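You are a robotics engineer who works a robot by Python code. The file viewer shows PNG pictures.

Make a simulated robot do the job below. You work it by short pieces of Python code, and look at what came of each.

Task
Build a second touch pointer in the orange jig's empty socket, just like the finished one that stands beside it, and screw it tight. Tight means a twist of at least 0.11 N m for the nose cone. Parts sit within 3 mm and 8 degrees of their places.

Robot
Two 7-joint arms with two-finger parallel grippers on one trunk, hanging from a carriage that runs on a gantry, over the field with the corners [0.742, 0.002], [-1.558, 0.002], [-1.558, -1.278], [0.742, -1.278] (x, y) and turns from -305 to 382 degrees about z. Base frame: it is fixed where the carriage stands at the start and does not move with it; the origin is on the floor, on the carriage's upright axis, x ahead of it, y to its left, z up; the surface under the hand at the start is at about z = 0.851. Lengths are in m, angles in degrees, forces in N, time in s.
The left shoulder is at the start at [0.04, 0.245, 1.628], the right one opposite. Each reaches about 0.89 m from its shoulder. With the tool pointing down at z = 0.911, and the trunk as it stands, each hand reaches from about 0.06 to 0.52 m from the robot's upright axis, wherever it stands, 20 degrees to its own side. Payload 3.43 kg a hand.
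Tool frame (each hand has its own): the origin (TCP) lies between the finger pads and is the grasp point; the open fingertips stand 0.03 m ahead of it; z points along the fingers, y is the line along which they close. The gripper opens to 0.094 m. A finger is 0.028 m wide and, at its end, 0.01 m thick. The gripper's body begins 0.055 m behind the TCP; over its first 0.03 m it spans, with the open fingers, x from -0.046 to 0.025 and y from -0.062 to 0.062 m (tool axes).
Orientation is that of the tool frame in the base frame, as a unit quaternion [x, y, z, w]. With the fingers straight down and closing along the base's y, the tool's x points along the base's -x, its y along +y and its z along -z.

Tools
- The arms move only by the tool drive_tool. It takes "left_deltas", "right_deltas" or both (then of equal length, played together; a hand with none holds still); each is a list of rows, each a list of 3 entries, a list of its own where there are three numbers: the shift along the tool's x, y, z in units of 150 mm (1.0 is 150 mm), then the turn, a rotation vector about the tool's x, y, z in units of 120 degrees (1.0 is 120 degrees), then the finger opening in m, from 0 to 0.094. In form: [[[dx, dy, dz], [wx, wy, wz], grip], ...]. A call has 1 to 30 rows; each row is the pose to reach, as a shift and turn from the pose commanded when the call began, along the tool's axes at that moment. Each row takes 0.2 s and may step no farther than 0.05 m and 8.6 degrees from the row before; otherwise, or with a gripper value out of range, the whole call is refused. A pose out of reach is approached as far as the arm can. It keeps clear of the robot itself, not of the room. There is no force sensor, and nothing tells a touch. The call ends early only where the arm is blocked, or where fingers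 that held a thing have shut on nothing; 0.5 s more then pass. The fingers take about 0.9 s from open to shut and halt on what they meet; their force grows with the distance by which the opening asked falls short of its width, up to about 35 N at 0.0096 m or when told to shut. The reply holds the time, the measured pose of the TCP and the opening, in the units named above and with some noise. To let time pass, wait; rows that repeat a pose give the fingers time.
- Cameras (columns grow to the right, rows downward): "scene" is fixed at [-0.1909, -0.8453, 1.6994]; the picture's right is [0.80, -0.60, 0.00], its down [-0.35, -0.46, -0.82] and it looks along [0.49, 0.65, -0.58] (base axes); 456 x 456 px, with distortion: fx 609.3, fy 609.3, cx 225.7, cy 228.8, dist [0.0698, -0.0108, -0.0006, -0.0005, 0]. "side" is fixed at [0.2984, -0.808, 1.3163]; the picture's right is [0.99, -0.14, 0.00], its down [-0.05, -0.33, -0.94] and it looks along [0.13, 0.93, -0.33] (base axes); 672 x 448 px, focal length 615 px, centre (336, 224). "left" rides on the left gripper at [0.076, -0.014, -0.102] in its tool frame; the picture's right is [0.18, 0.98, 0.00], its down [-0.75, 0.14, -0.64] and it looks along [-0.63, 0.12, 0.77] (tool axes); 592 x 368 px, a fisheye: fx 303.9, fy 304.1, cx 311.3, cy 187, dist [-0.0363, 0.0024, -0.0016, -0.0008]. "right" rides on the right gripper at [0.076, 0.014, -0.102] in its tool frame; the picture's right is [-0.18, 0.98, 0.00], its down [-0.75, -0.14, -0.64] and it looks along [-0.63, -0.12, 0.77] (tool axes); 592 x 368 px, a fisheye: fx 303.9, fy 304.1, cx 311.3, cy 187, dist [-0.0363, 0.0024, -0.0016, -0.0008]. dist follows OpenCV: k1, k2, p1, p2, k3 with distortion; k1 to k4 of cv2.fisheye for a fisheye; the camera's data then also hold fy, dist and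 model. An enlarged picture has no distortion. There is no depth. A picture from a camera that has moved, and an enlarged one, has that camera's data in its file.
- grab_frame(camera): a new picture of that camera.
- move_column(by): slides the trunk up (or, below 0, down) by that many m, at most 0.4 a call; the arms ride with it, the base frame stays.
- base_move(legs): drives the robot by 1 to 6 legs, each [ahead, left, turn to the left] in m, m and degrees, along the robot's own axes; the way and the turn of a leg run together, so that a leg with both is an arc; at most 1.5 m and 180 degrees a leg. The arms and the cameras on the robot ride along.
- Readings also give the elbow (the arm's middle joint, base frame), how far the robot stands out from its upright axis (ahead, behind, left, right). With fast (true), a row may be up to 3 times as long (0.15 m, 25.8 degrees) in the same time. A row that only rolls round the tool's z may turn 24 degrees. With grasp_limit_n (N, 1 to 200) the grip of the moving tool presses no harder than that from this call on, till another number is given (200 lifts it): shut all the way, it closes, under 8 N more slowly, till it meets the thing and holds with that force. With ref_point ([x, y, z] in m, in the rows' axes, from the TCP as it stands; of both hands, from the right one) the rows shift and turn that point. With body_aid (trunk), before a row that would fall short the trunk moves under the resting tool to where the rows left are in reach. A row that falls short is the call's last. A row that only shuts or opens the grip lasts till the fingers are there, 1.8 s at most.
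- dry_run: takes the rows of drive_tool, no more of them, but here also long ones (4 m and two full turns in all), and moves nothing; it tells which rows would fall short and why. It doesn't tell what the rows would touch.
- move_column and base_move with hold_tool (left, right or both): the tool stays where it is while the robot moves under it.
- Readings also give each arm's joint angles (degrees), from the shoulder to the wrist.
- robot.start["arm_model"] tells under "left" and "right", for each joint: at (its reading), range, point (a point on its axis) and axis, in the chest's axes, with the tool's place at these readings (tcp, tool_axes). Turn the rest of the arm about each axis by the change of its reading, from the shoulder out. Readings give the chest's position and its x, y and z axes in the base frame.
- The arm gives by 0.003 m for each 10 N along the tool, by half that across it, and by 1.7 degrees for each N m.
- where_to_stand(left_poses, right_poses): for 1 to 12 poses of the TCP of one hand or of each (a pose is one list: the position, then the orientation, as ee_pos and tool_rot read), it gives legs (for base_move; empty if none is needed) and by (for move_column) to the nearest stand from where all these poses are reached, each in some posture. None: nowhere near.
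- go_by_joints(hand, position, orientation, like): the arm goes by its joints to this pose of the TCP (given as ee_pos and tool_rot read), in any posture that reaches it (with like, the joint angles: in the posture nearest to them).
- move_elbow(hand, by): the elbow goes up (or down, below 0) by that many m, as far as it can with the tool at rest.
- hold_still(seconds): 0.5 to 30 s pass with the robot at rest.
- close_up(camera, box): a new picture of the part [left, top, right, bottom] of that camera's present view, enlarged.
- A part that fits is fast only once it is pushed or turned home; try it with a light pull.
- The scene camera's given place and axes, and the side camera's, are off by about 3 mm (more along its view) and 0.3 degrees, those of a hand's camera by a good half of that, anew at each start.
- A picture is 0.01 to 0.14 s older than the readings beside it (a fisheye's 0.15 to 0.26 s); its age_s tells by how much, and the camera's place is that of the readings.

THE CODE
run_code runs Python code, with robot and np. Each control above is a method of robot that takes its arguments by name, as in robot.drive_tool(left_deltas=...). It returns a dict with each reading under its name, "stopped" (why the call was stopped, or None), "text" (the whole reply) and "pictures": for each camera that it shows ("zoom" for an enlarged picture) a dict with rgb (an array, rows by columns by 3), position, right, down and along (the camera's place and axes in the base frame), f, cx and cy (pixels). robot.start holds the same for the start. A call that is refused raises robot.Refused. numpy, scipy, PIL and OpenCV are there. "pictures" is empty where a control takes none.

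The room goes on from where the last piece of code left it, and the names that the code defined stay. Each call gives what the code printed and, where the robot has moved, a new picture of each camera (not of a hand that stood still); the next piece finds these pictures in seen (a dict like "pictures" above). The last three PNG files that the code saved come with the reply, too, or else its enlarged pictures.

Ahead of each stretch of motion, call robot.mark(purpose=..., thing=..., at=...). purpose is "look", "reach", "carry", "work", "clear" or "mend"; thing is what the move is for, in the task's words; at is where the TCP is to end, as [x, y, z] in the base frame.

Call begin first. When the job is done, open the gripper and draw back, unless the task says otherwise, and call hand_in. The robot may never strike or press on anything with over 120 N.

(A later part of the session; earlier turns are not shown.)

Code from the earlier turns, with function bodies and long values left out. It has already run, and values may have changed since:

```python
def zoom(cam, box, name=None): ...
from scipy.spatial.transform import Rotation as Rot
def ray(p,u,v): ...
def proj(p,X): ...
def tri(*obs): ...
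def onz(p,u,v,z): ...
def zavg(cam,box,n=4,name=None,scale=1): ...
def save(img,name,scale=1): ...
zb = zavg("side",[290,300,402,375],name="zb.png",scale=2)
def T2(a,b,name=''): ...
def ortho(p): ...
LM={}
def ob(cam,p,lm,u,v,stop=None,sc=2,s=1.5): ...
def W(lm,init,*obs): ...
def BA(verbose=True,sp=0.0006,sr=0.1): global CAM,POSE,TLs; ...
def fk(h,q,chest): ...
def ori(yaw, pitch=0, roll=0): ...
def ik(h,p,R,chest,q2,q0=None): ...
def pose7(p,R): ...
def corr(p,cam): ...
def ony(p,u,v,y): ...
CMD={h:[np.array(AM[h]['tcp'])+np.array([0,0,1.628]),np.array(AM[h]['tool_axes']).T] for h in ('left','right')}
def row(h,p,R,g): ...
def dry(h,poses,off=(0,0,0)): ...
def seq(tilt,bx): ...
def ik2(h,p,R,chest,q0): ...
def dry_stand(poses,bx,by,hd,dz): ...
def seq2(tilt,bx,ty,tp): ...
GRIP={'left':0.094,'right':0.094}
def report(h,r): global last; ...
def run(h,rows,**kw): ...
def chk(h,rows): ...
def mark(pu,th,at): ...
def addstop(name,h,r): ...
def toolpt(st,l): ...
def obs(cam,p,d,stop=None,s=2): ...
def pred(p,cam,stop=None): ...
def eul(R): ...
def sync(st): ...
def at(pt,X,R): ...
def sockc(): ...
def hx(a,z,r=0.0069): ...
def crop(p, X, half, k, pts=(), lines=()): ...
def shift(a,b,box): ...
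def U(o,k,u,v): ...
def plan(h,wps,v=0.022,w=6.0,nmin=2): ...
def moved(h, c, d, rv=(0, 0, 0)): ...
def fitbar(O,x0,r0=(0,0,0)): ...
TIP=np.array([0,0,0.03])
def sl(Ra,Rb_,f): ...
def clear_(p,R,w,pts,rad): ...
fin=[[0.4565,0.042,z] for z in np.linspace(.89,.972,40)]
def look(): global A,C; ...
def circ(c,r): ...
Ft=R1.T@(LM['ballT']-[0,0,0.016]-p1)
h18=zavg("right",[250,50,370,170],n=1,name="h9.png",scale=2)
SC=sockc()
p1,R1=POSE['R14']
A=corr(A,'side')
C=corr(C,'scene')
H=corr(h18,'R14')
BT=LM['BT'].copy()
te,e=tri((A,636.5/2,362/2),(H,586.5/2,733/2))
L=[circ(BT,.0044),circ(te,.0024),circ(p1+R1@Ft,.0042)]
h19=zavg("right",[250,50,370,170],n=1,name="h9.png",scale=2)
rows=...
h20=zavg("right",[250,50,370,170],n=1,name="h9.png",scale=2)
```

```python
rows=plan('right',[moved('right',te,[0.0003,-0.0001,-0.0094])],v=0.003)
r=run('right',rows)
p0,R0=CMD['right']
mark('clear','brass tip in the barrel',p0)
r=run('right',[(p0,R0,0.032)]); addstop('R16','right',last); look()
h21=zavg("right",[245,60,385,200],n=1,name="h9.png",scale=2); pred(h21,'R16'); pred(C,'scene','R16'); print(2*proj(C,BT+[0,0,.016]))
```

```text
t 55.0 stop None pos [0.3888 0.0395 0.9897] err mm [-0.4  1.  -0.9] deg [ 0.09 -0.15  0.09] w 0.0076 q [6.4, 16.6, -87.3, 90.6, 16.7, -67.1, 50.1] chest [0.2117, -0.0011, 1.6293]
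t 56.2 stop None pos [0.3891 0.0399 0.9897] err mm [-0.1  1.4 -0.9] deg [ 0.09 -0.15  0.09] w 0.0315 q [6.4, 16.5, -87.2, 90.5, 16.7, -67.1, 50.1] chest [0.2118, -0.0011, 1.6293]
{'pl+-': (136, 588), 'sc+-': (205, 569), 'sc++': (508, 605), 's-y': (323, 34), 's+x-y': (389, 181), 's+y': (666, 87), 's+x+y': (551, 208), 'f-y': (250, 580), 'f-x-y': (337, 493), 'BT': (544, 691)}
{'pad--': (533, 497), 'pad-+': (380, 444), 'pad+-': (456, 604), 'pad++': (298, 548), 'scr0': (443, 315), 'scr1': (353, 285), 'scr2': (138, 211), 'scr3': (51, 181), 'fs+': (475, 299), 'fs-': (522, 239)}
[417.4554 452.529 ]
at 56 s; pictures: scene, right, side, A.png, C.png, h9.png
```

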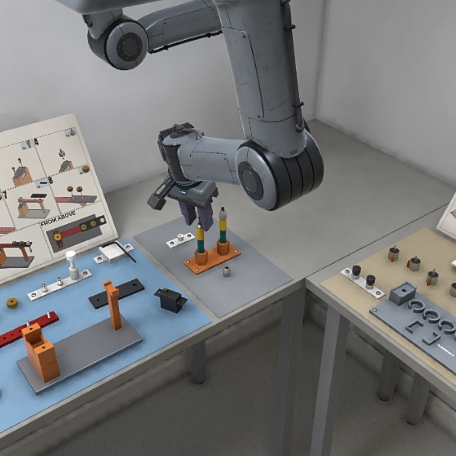

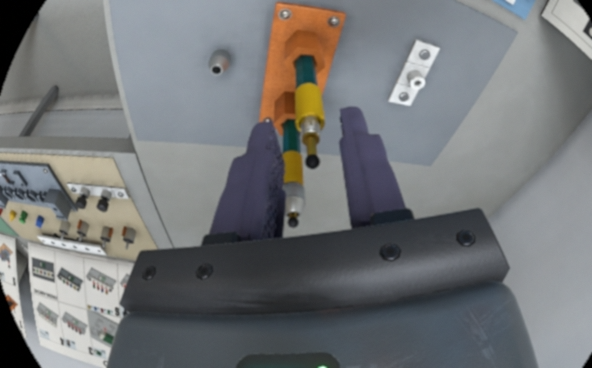

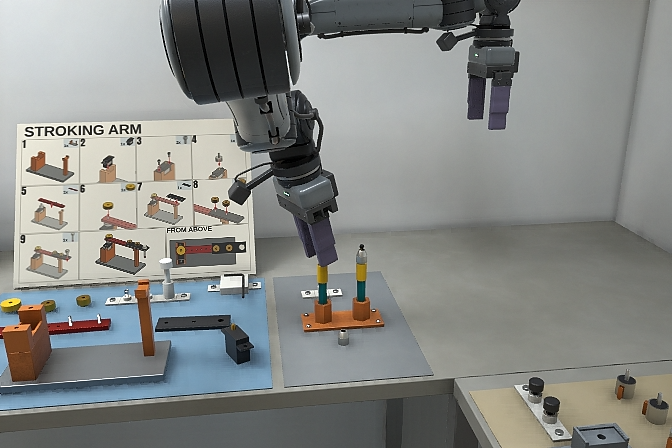

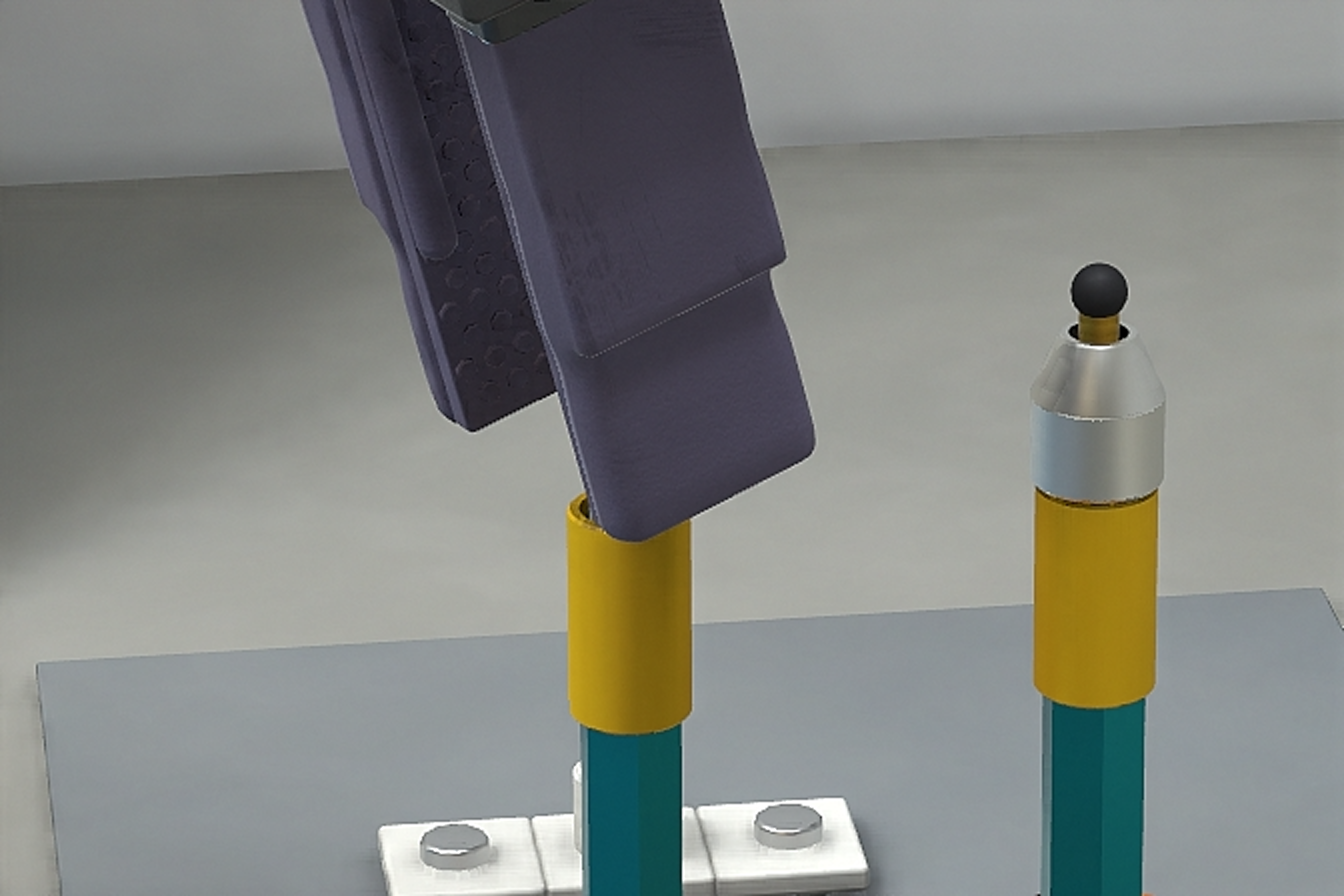

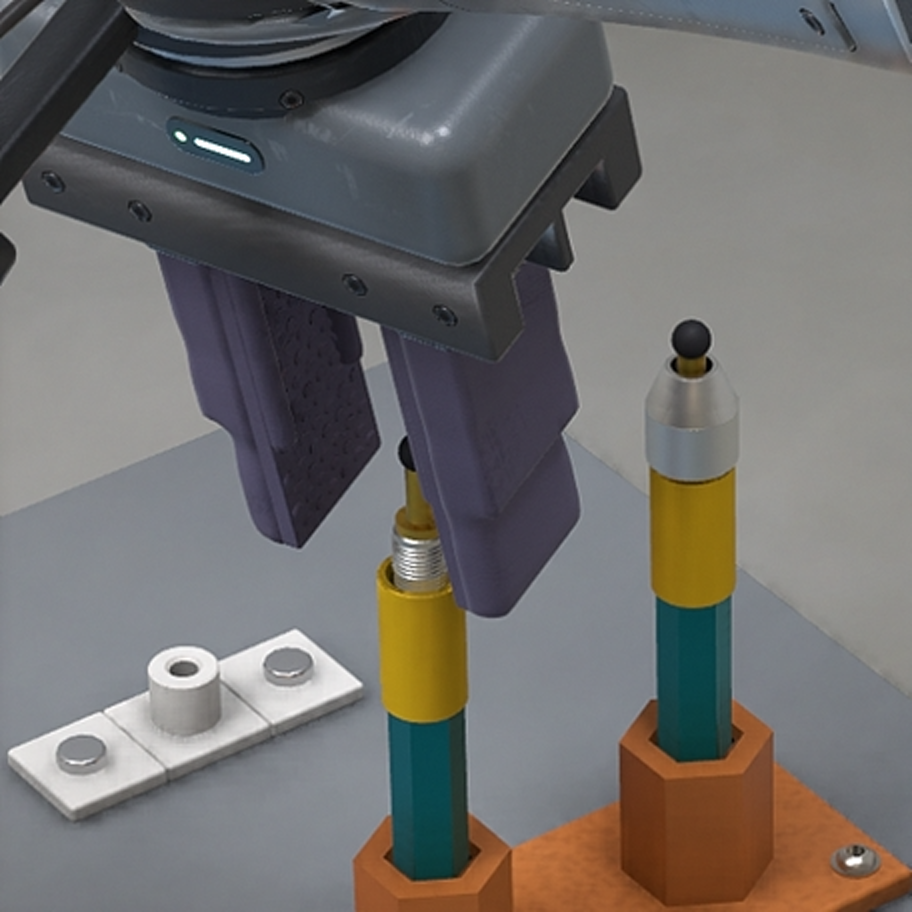

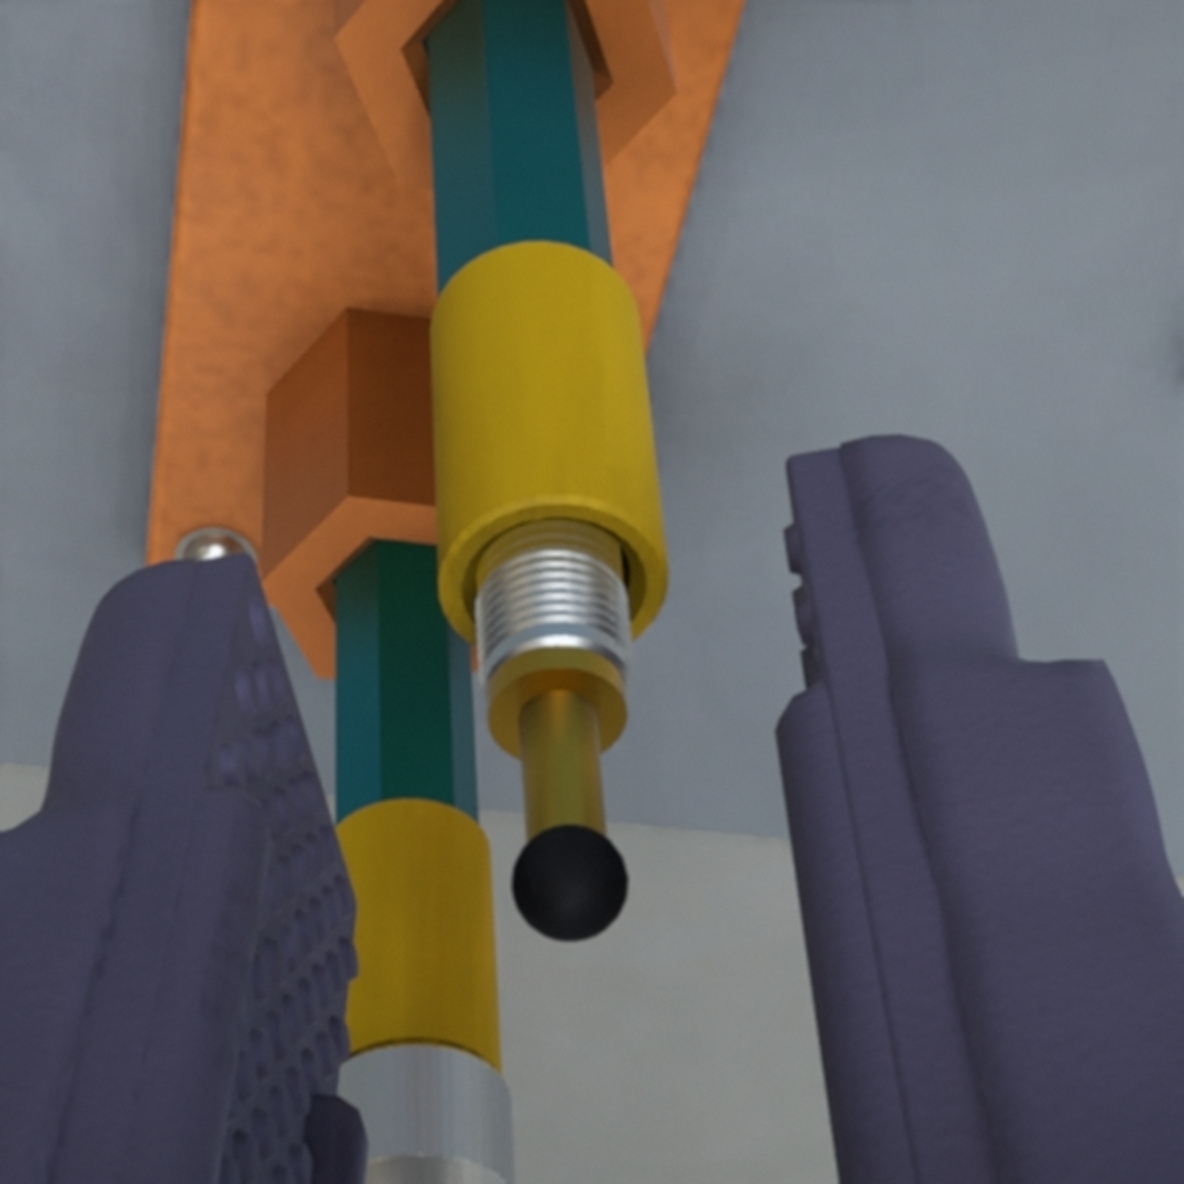

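```python
obs('R16',h21,{'s-y':(335,40),'s+y':(677,90),'f-y':(262,583),'f-x-y':(348,497)})
obs('scene',C,{'scr0':(445,315),'scr1':(354,284),'scr2':(139,211),'scr3':(52,181),'pad++':(300,547),'pad-+':(381,443)},'R16',1.5)
obs('side',A,{'pad++':(471,432)},'R16',1.5)
BA(verbose=False,sp=0.001,sr=0.2); SC=sockc(); print((POSE['R16'][0]-CMD['right'][0])*1000,eul(POSE['R16'][1])); sync('R16'); p0,R0=CMD['right']
CO=LM['cone'].copy(); print(CO, LM['mat--'],LM['mat+-'])
Zb=corr(zb,'side'); print('cone bottom',ony(Zb,642/2,547/2,CO[1]-.0085),'shoulder',ony(Zb,642/2,466/2,CO[1]-.0085),'dia',ony(Zb,713/2,470/2,CO[1])-ony(Zb,572/2,470/2,CO[1]))
Rc=ori(90); tc=np.array([CO[0],CO[1],CO[2]-0.0176]); pc=at(TIP,tc,Rc)
bar=[[SC[0],SC[1],z] for z in np.linspace(.89,.947,30)]; tip2=[[SC[0],SC[1],z] for z in np.linspace(.95,.9755,14)]; con=[[CO[0],CO[1],z] for z in np.linspace(.853,.864,5)]
R_a=ori(28,13); R_b=ori(68,3)
GRIP['right']=0.032
rows=plan('right',[(at(TIP,[0.397,0.040,0.995],R_a),R_a,None,1.8),(at(TIP,[0.411,-0.025,0.985],R_b),R_b,0.036),(at(TIP,tc+[0,-0.008,0.06],Rc),Rc),(at(TIP,tc+[0,-0.002,0.015],Rc),Rc,None,1.3),(pc,Rc,None,2.5)],w=7.5)
cl=[(clear_(p,R,g,bar,.008),clear_(p,R,g,tip2,.005),clear_(p,R,g,fin,.0085),clear_(p,R,g,con,.0085)) for p,R,g in rows]; print(cl)
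t=chk('right',rows); print(len(rows),t)
if np.min(cl)>7 and 'every row' in t:
    mark('reach','nose cone',pc)
    run('right',rows); addstop('R17','right',last)
    A=corr(zavg("side",[270,255,420,355],n=1,name="A.png",scale=2),'side'); C=corr(zavg("scene",[175,195,275,295],n=1,name="C.png",scale=2),'scene')
    h22=zavg("right",[245,70,375,200],n=1,name="h9.png",scale=2); pred(h22,'R17'); pred(A,'side','R17'); pred(C,'scene','R17')
```

```text
[-0.3197  0.5233 -0.5004] [21.7366 14.9078  0.2466]
[ 0.4191 -0.0215  0.8717] [ 0.3275 -0.119   0.8513] [ 0.5257 -0.1193  0.8508]
cone bottom [ 0.4179 -0.03    0.8521] shoulder [ 0.4179 -0.03    0.8632] dia [ 0.0174  0.     -0.0014]
[(15.2, 10.9, 34.1, 96.9), (20.0, 11.0, 34.0, 102.7), (27.6, 11.3, 35.0, 111.0), (36.1, 15.4, 37.6, 120.0), (41.0, 18.7, 39.2, 124.9), (39.9, 16.1, 38.7, 123.1), (39.5, 14.4, 40.6, 120.0), (39.4, 15.2, 45.7, 117.8), (43.0, 25.2, 52.8, 116.5), (48.8, 36.5, 57.9, 114.8), (50.0, 41.6, 56.8, 109.9), (45.7, 46.7, 53.3, 90.3), (48.3, 49.4, 48.4, 63.8), (47.7, 35.8, 35.6, 42.1), (39.9, 22.2, 21.3, 25.3), (25.0, 15.9, 13.5, 13.4), (17.0, 14.4, 12.0, 9.7), (13.0, 13.6, 11.3, 9.5), (11.1, 13.1, 10.9, 9.5), (10.4, 12.9, 10.6, 9.5), (10.1, 12.8, 10.5, 9.5), (10.0, 12.7, 10.5, 9.5), (10.0, 12.7, 10.5, 9.5)]
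23 every row is in reach
Traceback (most recent call last):
  File "code50", line 17, in <module>
    run('right',rows); addstop('R17','right',last)
    ~~~^^^^^^^^^^^^^^
  File "code14", line 21, in run
    r=robot.drive_tool(**{h+'_deltas':[row(h,*x) for x in rows]},**kw)
Refused: row 9 steps farther than a row can; nothing moved
at 56 s; pictures: scene, side
```

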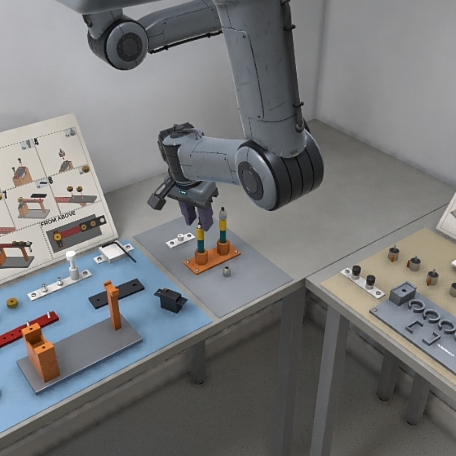

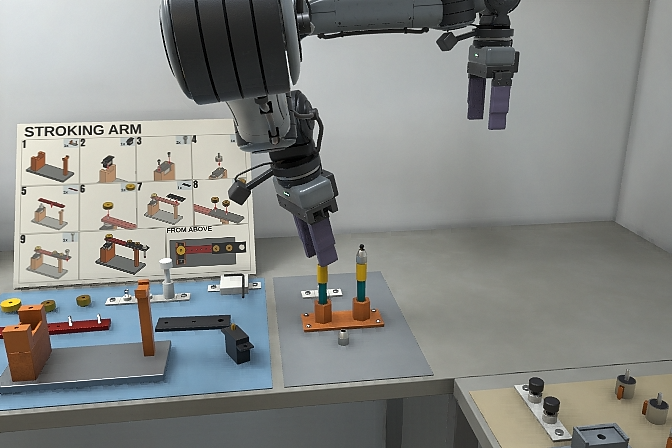

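```python
def steps(h,rows):
    P=[tuple(CMD[h])]+[r[:2] for r in rows]
    return max(np.linalg.norm(a[0]-b[0]) for a,b in zip(P,P[1:])),max(np.degrees(Rot.from_matrix(a[1].T@b[1]).magnitude()) for a,b in zip(P,P[1:]))
rows=plan('right',[(at(TIP,[0.397,0.040,0.995],R_a),R_a,None,1.8),(at(TIP,[0.411,-0.025,0.985],R_b),R_b,0.036),(at(TIP,tc+[0,-0.008,0.06],Rc),Rc),(at(TIP,tc+[0,-0.002,0.015],Rc),Rc,None,1.3),(pc,Rc,None,2.5)],w=6.5)
t=chk('right',rows); print(len(rows),t,steps('right',rows))
if 'every row' in t:
    mark('reach','nose cone',pc)
    run('right',rows); addstop('R17','right',last)
    A=corr(zavg("side",[270,255,420,355],n=1,name="A.png",scale=2),'side'); C=corr(zavg("scene",[175,195,275,295],n=1,name="C.png",scale=2),'scene')
    h22=zavg("right",[245,70,375,200],n=1,name="h9.png",scale=2); pred(h22,'R17'); pred(A,'side','R17'); pred(C,'scene','R17')
```

```text
24 every row is in reach (np.float64(0.02673510541193422), np.float64(8.615764821186112))
t 61.1 stop None pos [ 0.4197 -0.0217  0.8845] err mm [ 0.6 -0.2  0.4] deg [-0.24 -0.24  0.32] w 0.0345 q [11.1, 11.4, -74.8, 64.6, -23.5, -54.4, 3.7] chest [0.2118, -0.0011, 1.6287]
{'cone': (612, 817)}
{'pad--': (756, 721), 'pad-+': (541, 741), 'pad+-': (786, 806), 'pad++': (563, 825), 'scr0': (936, 295), 'scr1': (824, 302), 'scr2': (546, 322), 'scr3': (430, 330), 'fs+': (877, 342), 'fs-': (860, 302)}
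{'pad--': (500, 659), 'pad-+': (380, 719), 'pad+-': (569, 717), 'pad++': (447, 778), 'scr0': (671, 388), 'scr1': (611, 415), 'scr2': (459, 486), 'scr3': (395, 516), 'fs+': (605, 417), 'fs-': (566, 386)}
at 61 s; pictures: scene, right, side, A.png, C.png, h9.png
```

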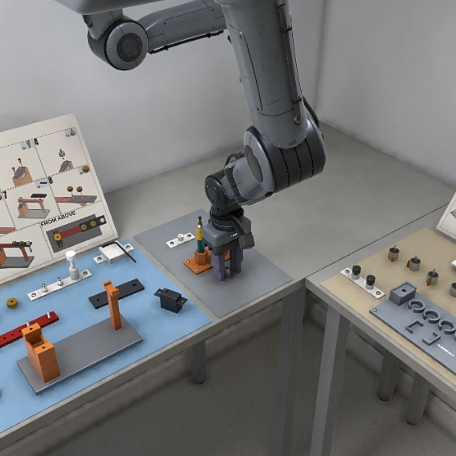

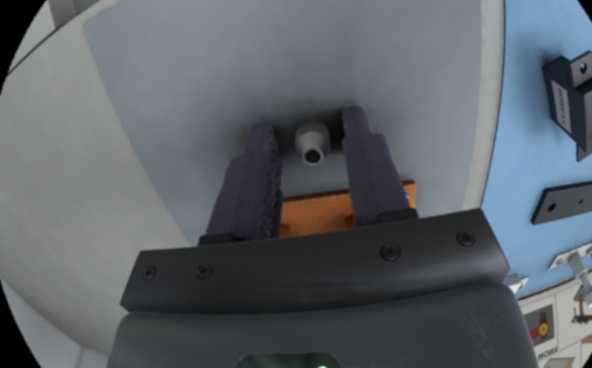

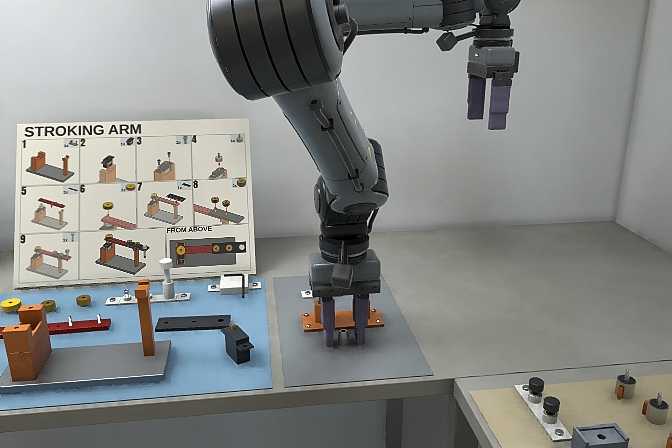

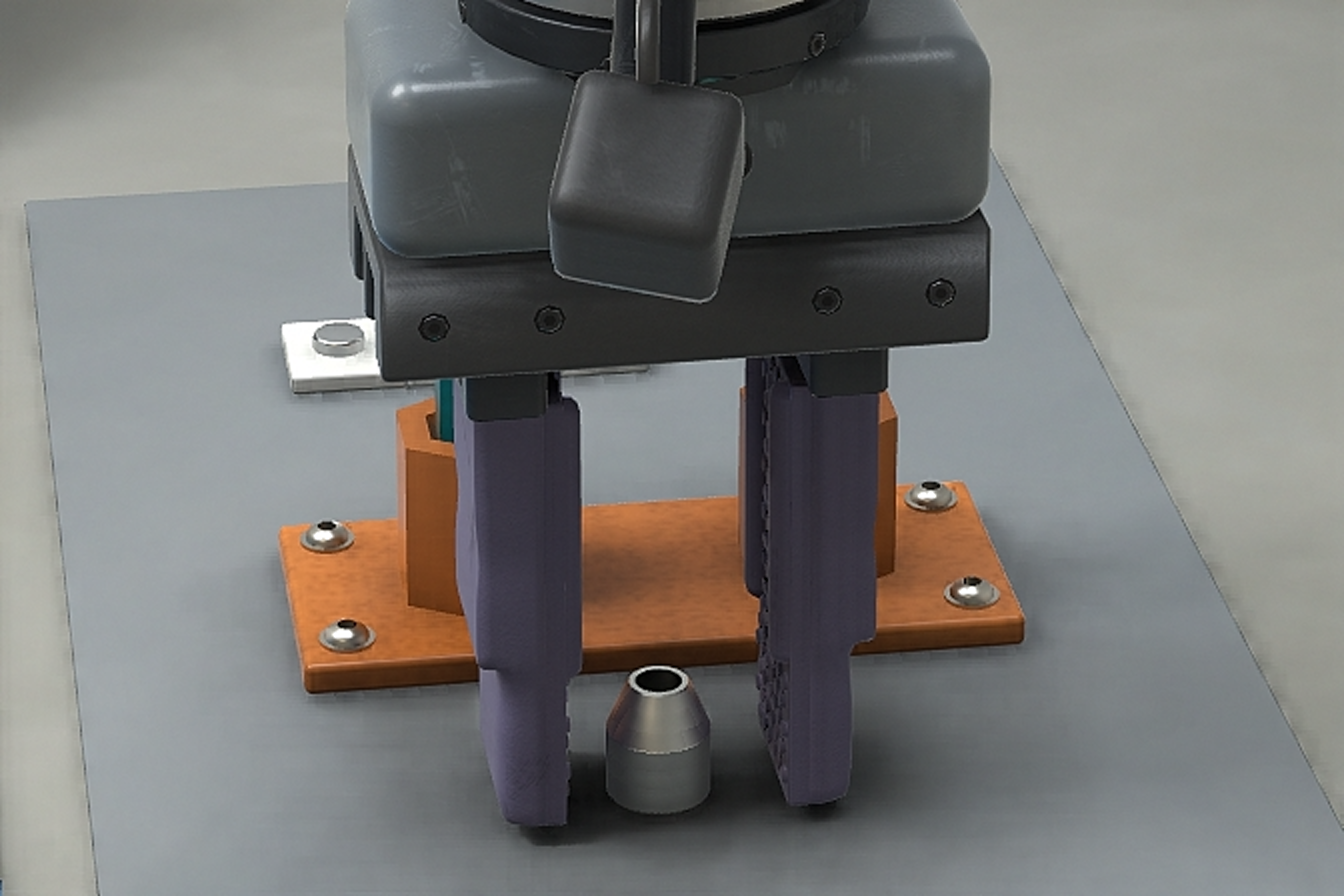

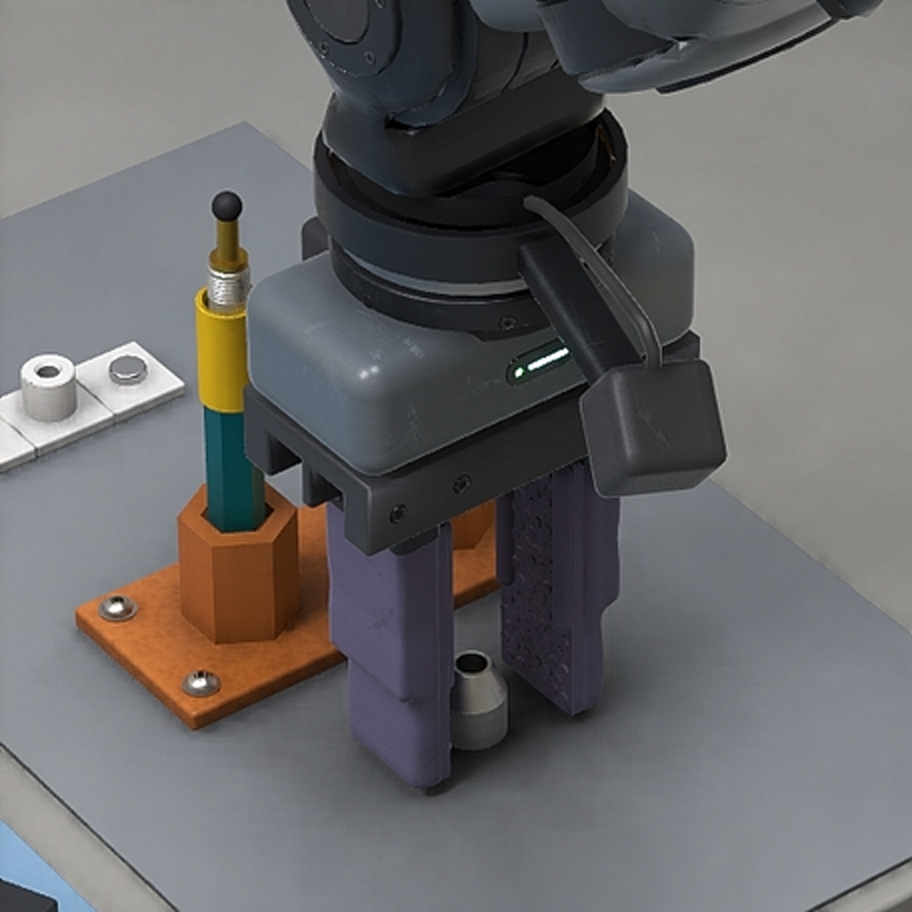

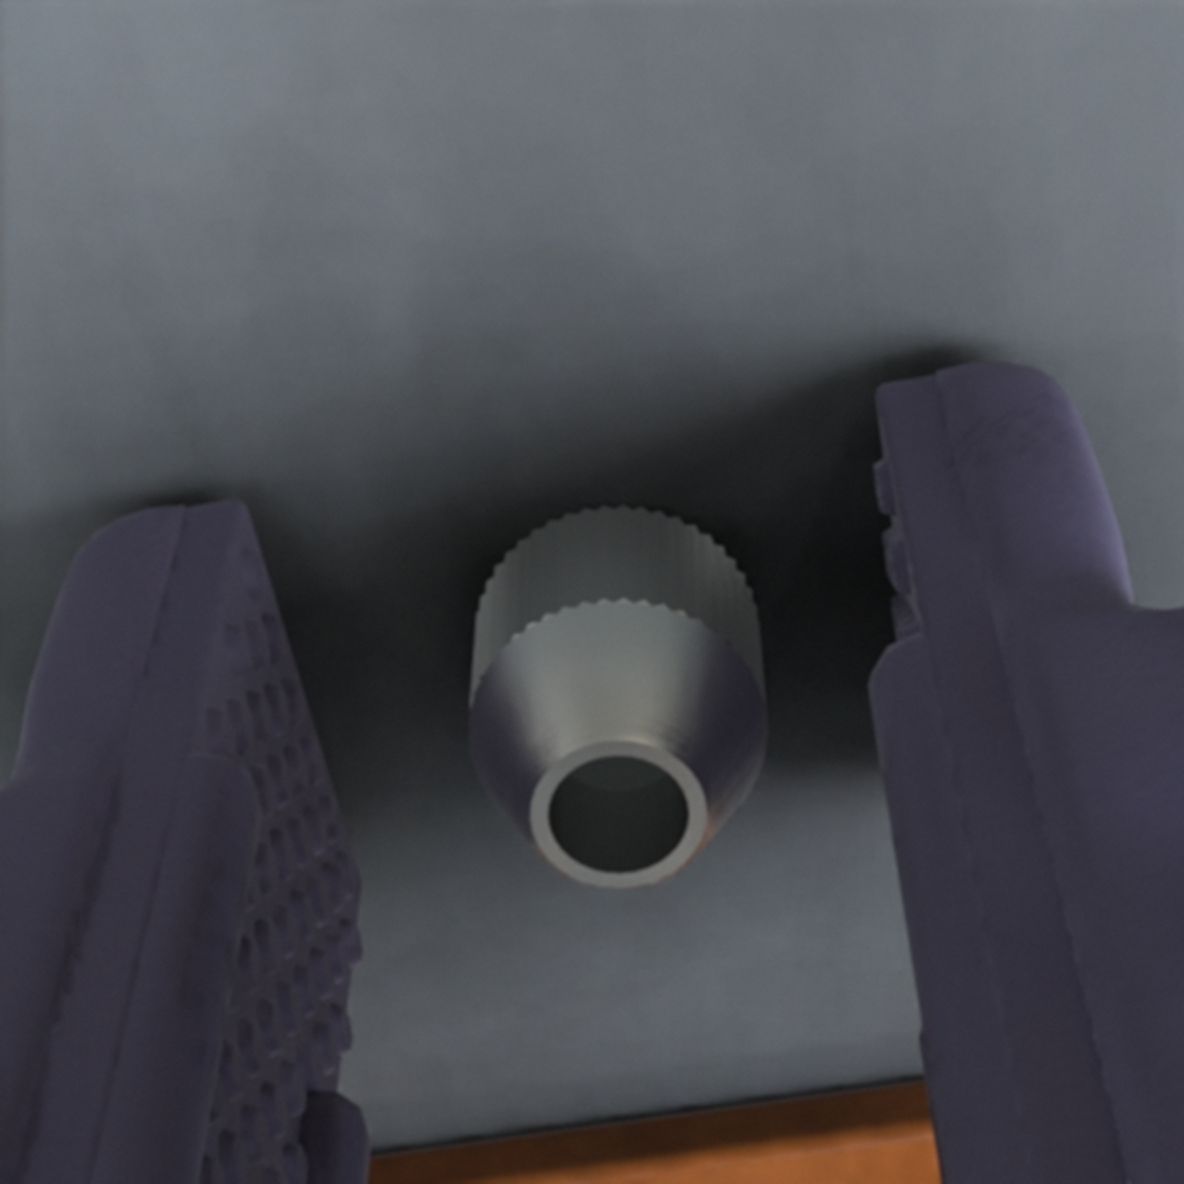

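```python
obs('R17',h22,{'cone':(619,814)},s=2)
obs('side',A,{'scr0':(940,293),'scr1':(827,301),'scr2':(549,320),'scr3':(434,327),'pad++':(566,824),'pad+-':(788,804)},'R17',1.5)
obs('scene',C,{'scr2':(461,484),'scr3':(398,514),'pad+-':(572,715),'pad++':(449,776)},'R17',1.5)
BA(verbose=False,sp=0.001,sr=0.2); SC=sockc(); print((POSE['R17'][0]-CMD['right'][0])*1000,eul(POSE['R17'][1])); sync('R17'); p1,R1=CMD['right']
CO=LM['cone'].copy(); print(R1.T@(CO-p1)*1000, R1.T@(CO-[0,0,.014]-p1)*1000)
BT=LM['BT'].copy(); print('ball',(ony(corr(C,'scene'),226.5/2,206.5/2,BT[1])-BT)*1000)
up=at(TIP,BT+[0,0,.03],ori(0)); dn=at(TIP,BT+[0,0,-.003],ori(0))
for y0 in (200,220,240,260):
  for y1_ in (-80,-100,-120):
    print(y0,y1_,dry('right',[(p1+[0,-.004,.05],R1),(p1+[0,-.004,.135],ori(130)),(up,ori(y0)),(dn,ori(y0)),(dn,ori(130)),(dn,ori(20)),(dn,ori(y1_))])[:140])
```

```text
[ 0.9654 -0.3981  0.7737] [90.3461 -0.2451 -0.2022]
[-0.4683  1.0203 13.2205] [-0.5282  1.0697 27.2203]
ball [ 0.2188  0.     16.028 ]
200 -80 every row is in reach
200 -100 every row is in reach
200 -120 every row is in reach
220 -80 every row is in reach
220 -100 every row is in reach
220 -120 every row is in reach
240 -80 every row is in reach
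240 -100 every row is in reach
240 -120 every row is in reach
260 -80 every row is in reach
260 -100 every row is in reach
260 -120 every row is in reach
at 61 s; pictures: scene, side
```

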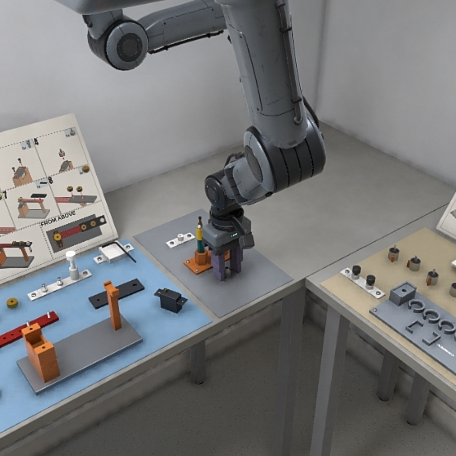

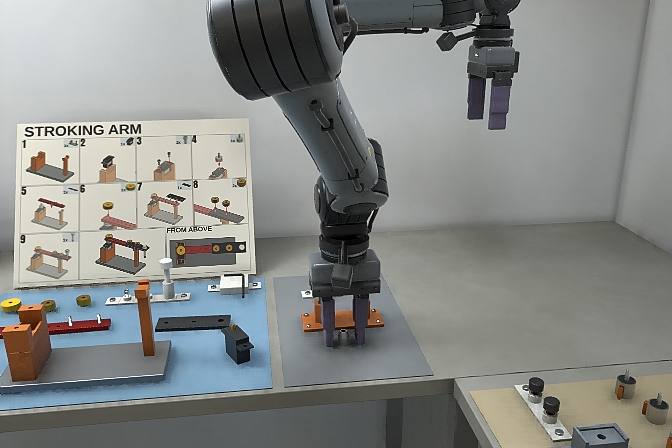

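```python
pc=p1+[-0.0008,0.0004,-0.0007]; Rc=ori(90.3)
r=run('right',[(pc,Rc,0.0)]*2+[(pc,Rc,0.0)],grasp_limit_n=20)
h23=zavg("right",[245,70,375,200],n=1,name="h9.png",scale=2)
def trap(n,a,b,ramp):
    i=np.arange(n)+0.5; s=np.clip(np.minimum((i-a)/ramp,(b-i)/ramp),0,1); return np.cumsum(s)/s.sum()
n=30; Y0=236
CB=np.array([0,0,0.0323])
pe=at(CB,BT+[0,0,0.0195+0.004],ori(Y0))
fz=trap(n,0,13,4); fy=trap(n,5,27,3.5); fx=trap(n,11,23,5); fd=trap(n,21,29,4)
rows=[]
for i in range(n):
    p=pc+(pe-pc)*[fx[i],fx[i],0]+[0,-0.004*np.sin(np.pi*min(1,fz[i])),(pe[2]+0.010-pc[2])*fz[i]-0.010*fd[i]]
    rows.append((p,ori(90.3+(Y0-90.3)*fy[i]),0.0))
cl=[(clear_(p,R,.017,bar,.008),clear_(p,R,.017,tip2,.005),clear_(p,R,.017,fin,.0085)) for p,R,g in rows]; print(cl)
print(chk('right',rows),steps('right',rows))
```

```text
t 62.1 stop None pos [ 0.419  -0.0212  0.8837] err mm [-0.3  0.3 -0.5] deg [-0.    0.16  0.19] w 0.0294 q [11.0, 11.2, -74.4, 64.3, -23.9, -54.0, 3.6] chest [0.2118, -0.0011, 1.6287]
[(10.7, 13.0, 10.5), (13.6, 13.5, 11.0), (20.5, 14.4, 11.8), (32.3, 16.3, 14.9), (43.3, 25.6, 25.2), (44.2, 38.8, 38.4), (47.1, 48.3, 42.6), (48.2, 49.2, 40.7), (51.2, 51.6, 42.3), (54.9, 49.6, 42.8), (58.4, 48.6, 44.7), (59.4, 46.6, 47.0), (57.2, 42.7, 47.9), (53.1, 36.9, 45.8), (48.8, 30.2, 40.6), (44.7, 23.3, 35.7), (42.1, 18.0, 33.9), (41.1, 15.8, 36.2), (41.1, 15.6, 40.0), (41.1, 15.6, 41.0), (41.3, 16.1, 39.5), (41.4, 16.7, 37.3), (40.5, 16.0, 35.4), (39.0, 14.6, 33.7), (36.8, 12.6, 32.3), (34.7, 10.7, 31.3), (33.1, 9.4, 30.7), (32.2, 8.6, 30.3), (31.9, 8.4, 30.2), (31.9, 8.4, 30.2)]
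every row is in reach (np.float64(0.015789347340112354), np.float64(7.845384615384651))
at 63 s; pictures: scene, right, side, h9.png
```

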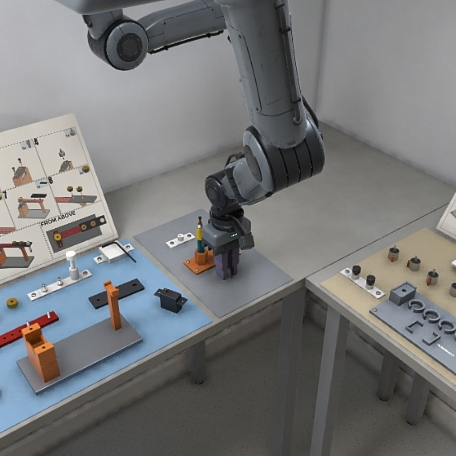

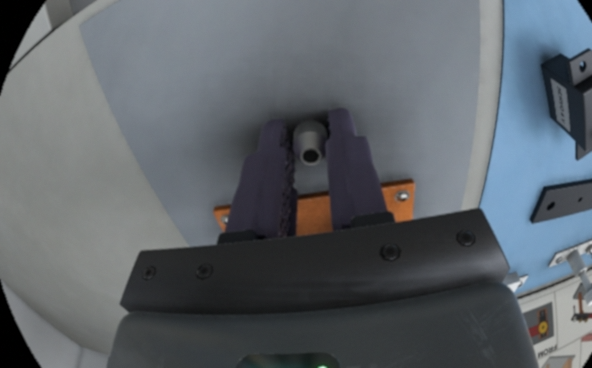

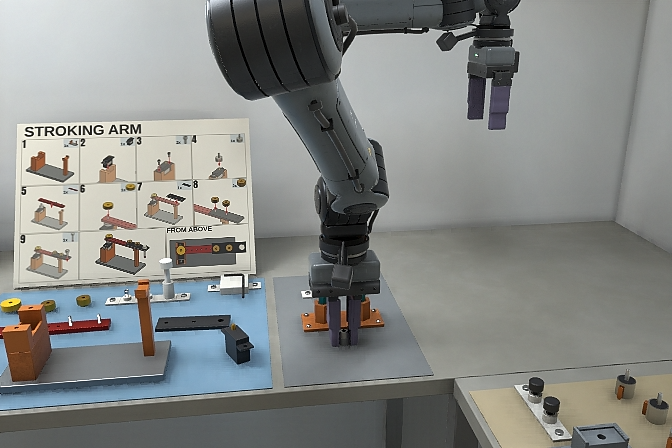

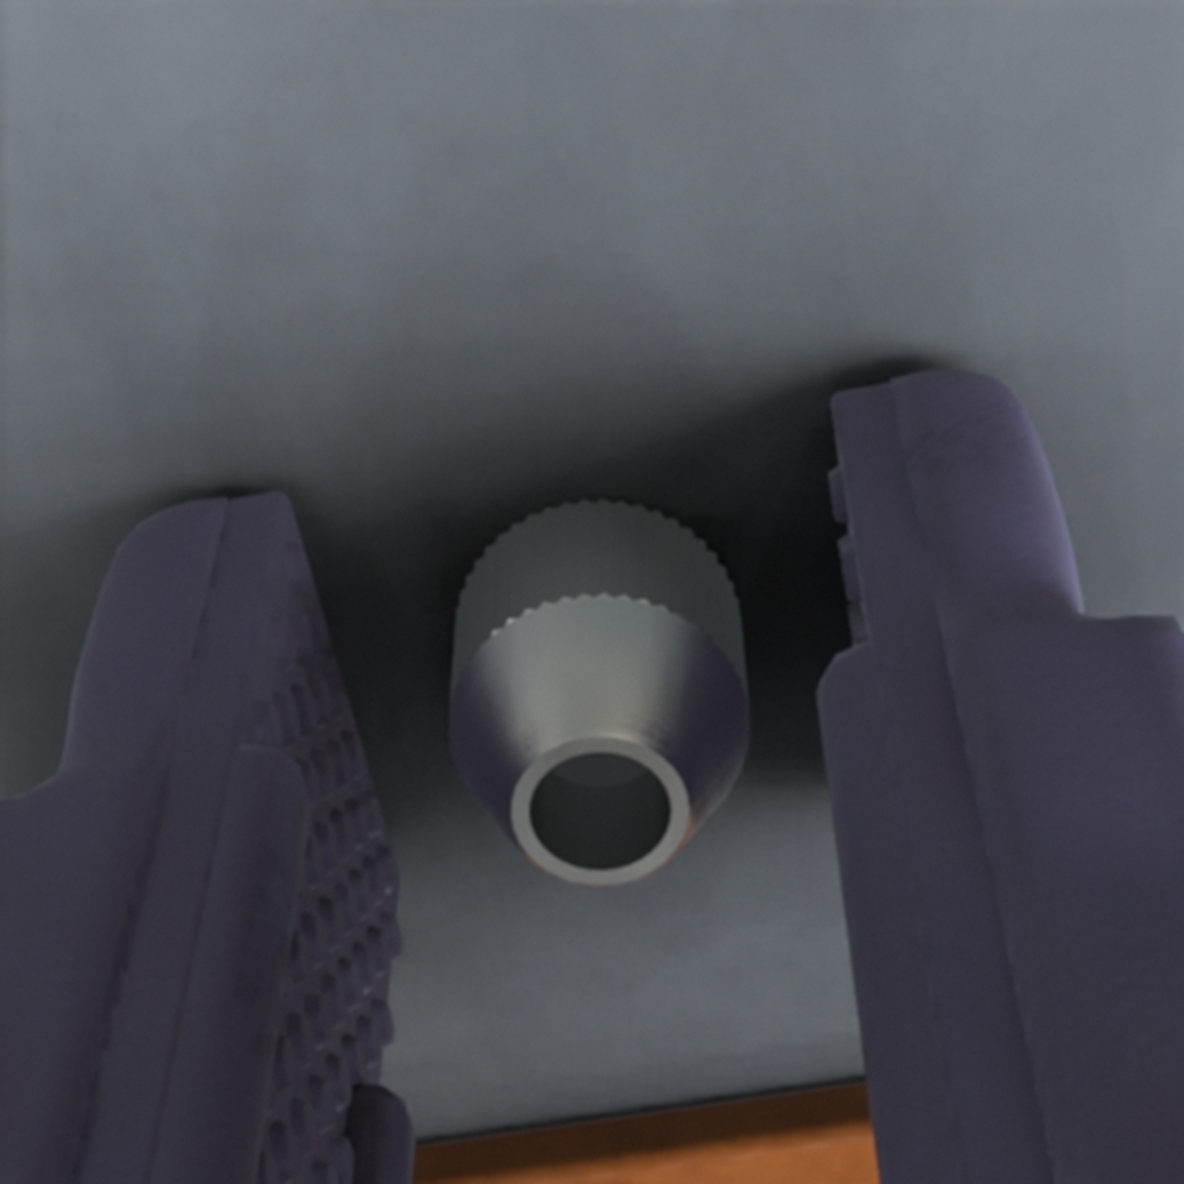

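```python
h23=zavg("right",[245,70,375,200],n=1,name="h9.png",scale=2)
A=corr(zavg("side",[290,295,402,370],n=1,name="A.png",scale=1),'side')
```

```text
at 63 s; pictures: h9.png, A.png
```

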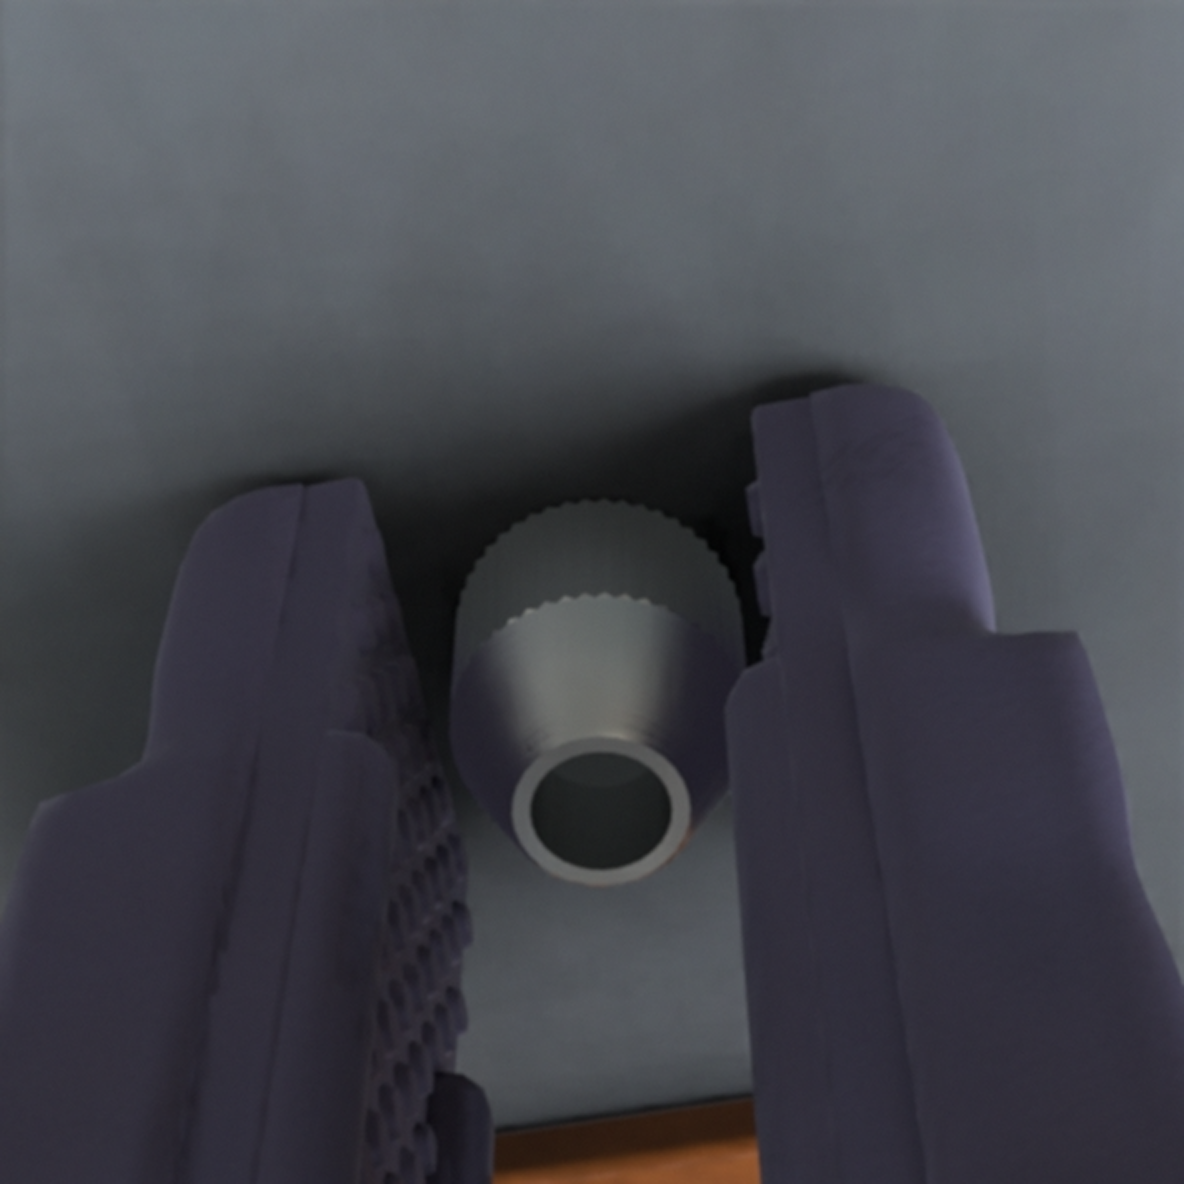

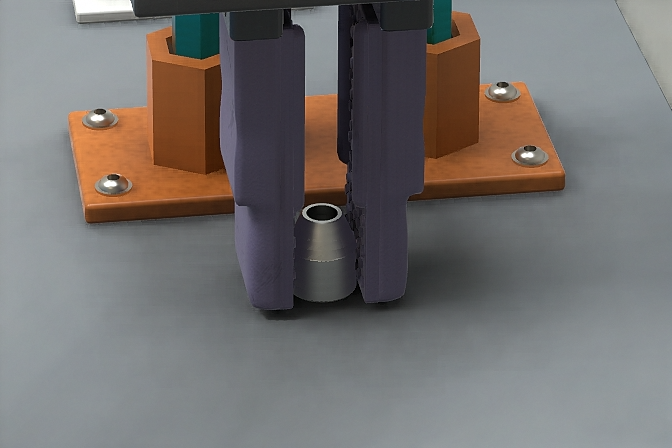

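```python
mark('carry','nose cone over the tip onto the barrel',at(CB,BT-[0,0,0.004],ori(Y0)))
r=run('right',rows); addstop('R18','right',last); print([l for l in r['text'].split('\n') if 'allow' in l])
look()
h24=zavg("right",[245,40,385,180],n=1,name="h9.png",scale=2); pred(h24,'R18'); pred(A,'side','R18'); pred(C,'scene','R18')
```

```text
t 68.7 stop None pos [0.3974 0.0438 1.0172] err mm [1.  1.4 1.1] deg [ 0.09  0.31 -0.21] w 0.0164 q [33.9, 5.3, -97.1, 83.9, -67.1, -53.4, -75.1] chest [0.2118, -0.0011, 1.6287]
["right joints allow a turn about the tool's z of: [360.0, -130.0]"]
{'pl--': (530, 616), 'sc-+': (297, 322), 'sleeve': (768, 834), 'cone': (1095, 579), 's-y': (662, 466), 's-x-y': (529, 501), 's+x-y': (703, 329), 'b4': (994, 1082), 'b5': (1020, 1113), 'b6': (1025, 1103), 's+y': (459, 262), 'sc--': (527, 542), 's-x+y': (428, 406), 's+x+y': (603, 223), 'sb-y': (653, 366), 'sb+x-y': (688, 234), 'sb-x-y': (531, 398), 'f-y': (1138, 15), 'f-x-y': (981, 59), 'sb-x+y': (440, 306), 'BT': (561, 701)}
{'pad--': (517, 248), 'pad-+': (645, 277), 'pad+-': (616, 184), 'pad++': (745, 208)}
{'pad--': (365, 436), 'pad-+': (467, 437), 'pad+-': (363, 354), 'pad++': (466, 353), 'fs-': (259, 35)}
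at 69 s; pictures: scene, right, side, A.png, C.png, h9.png
```

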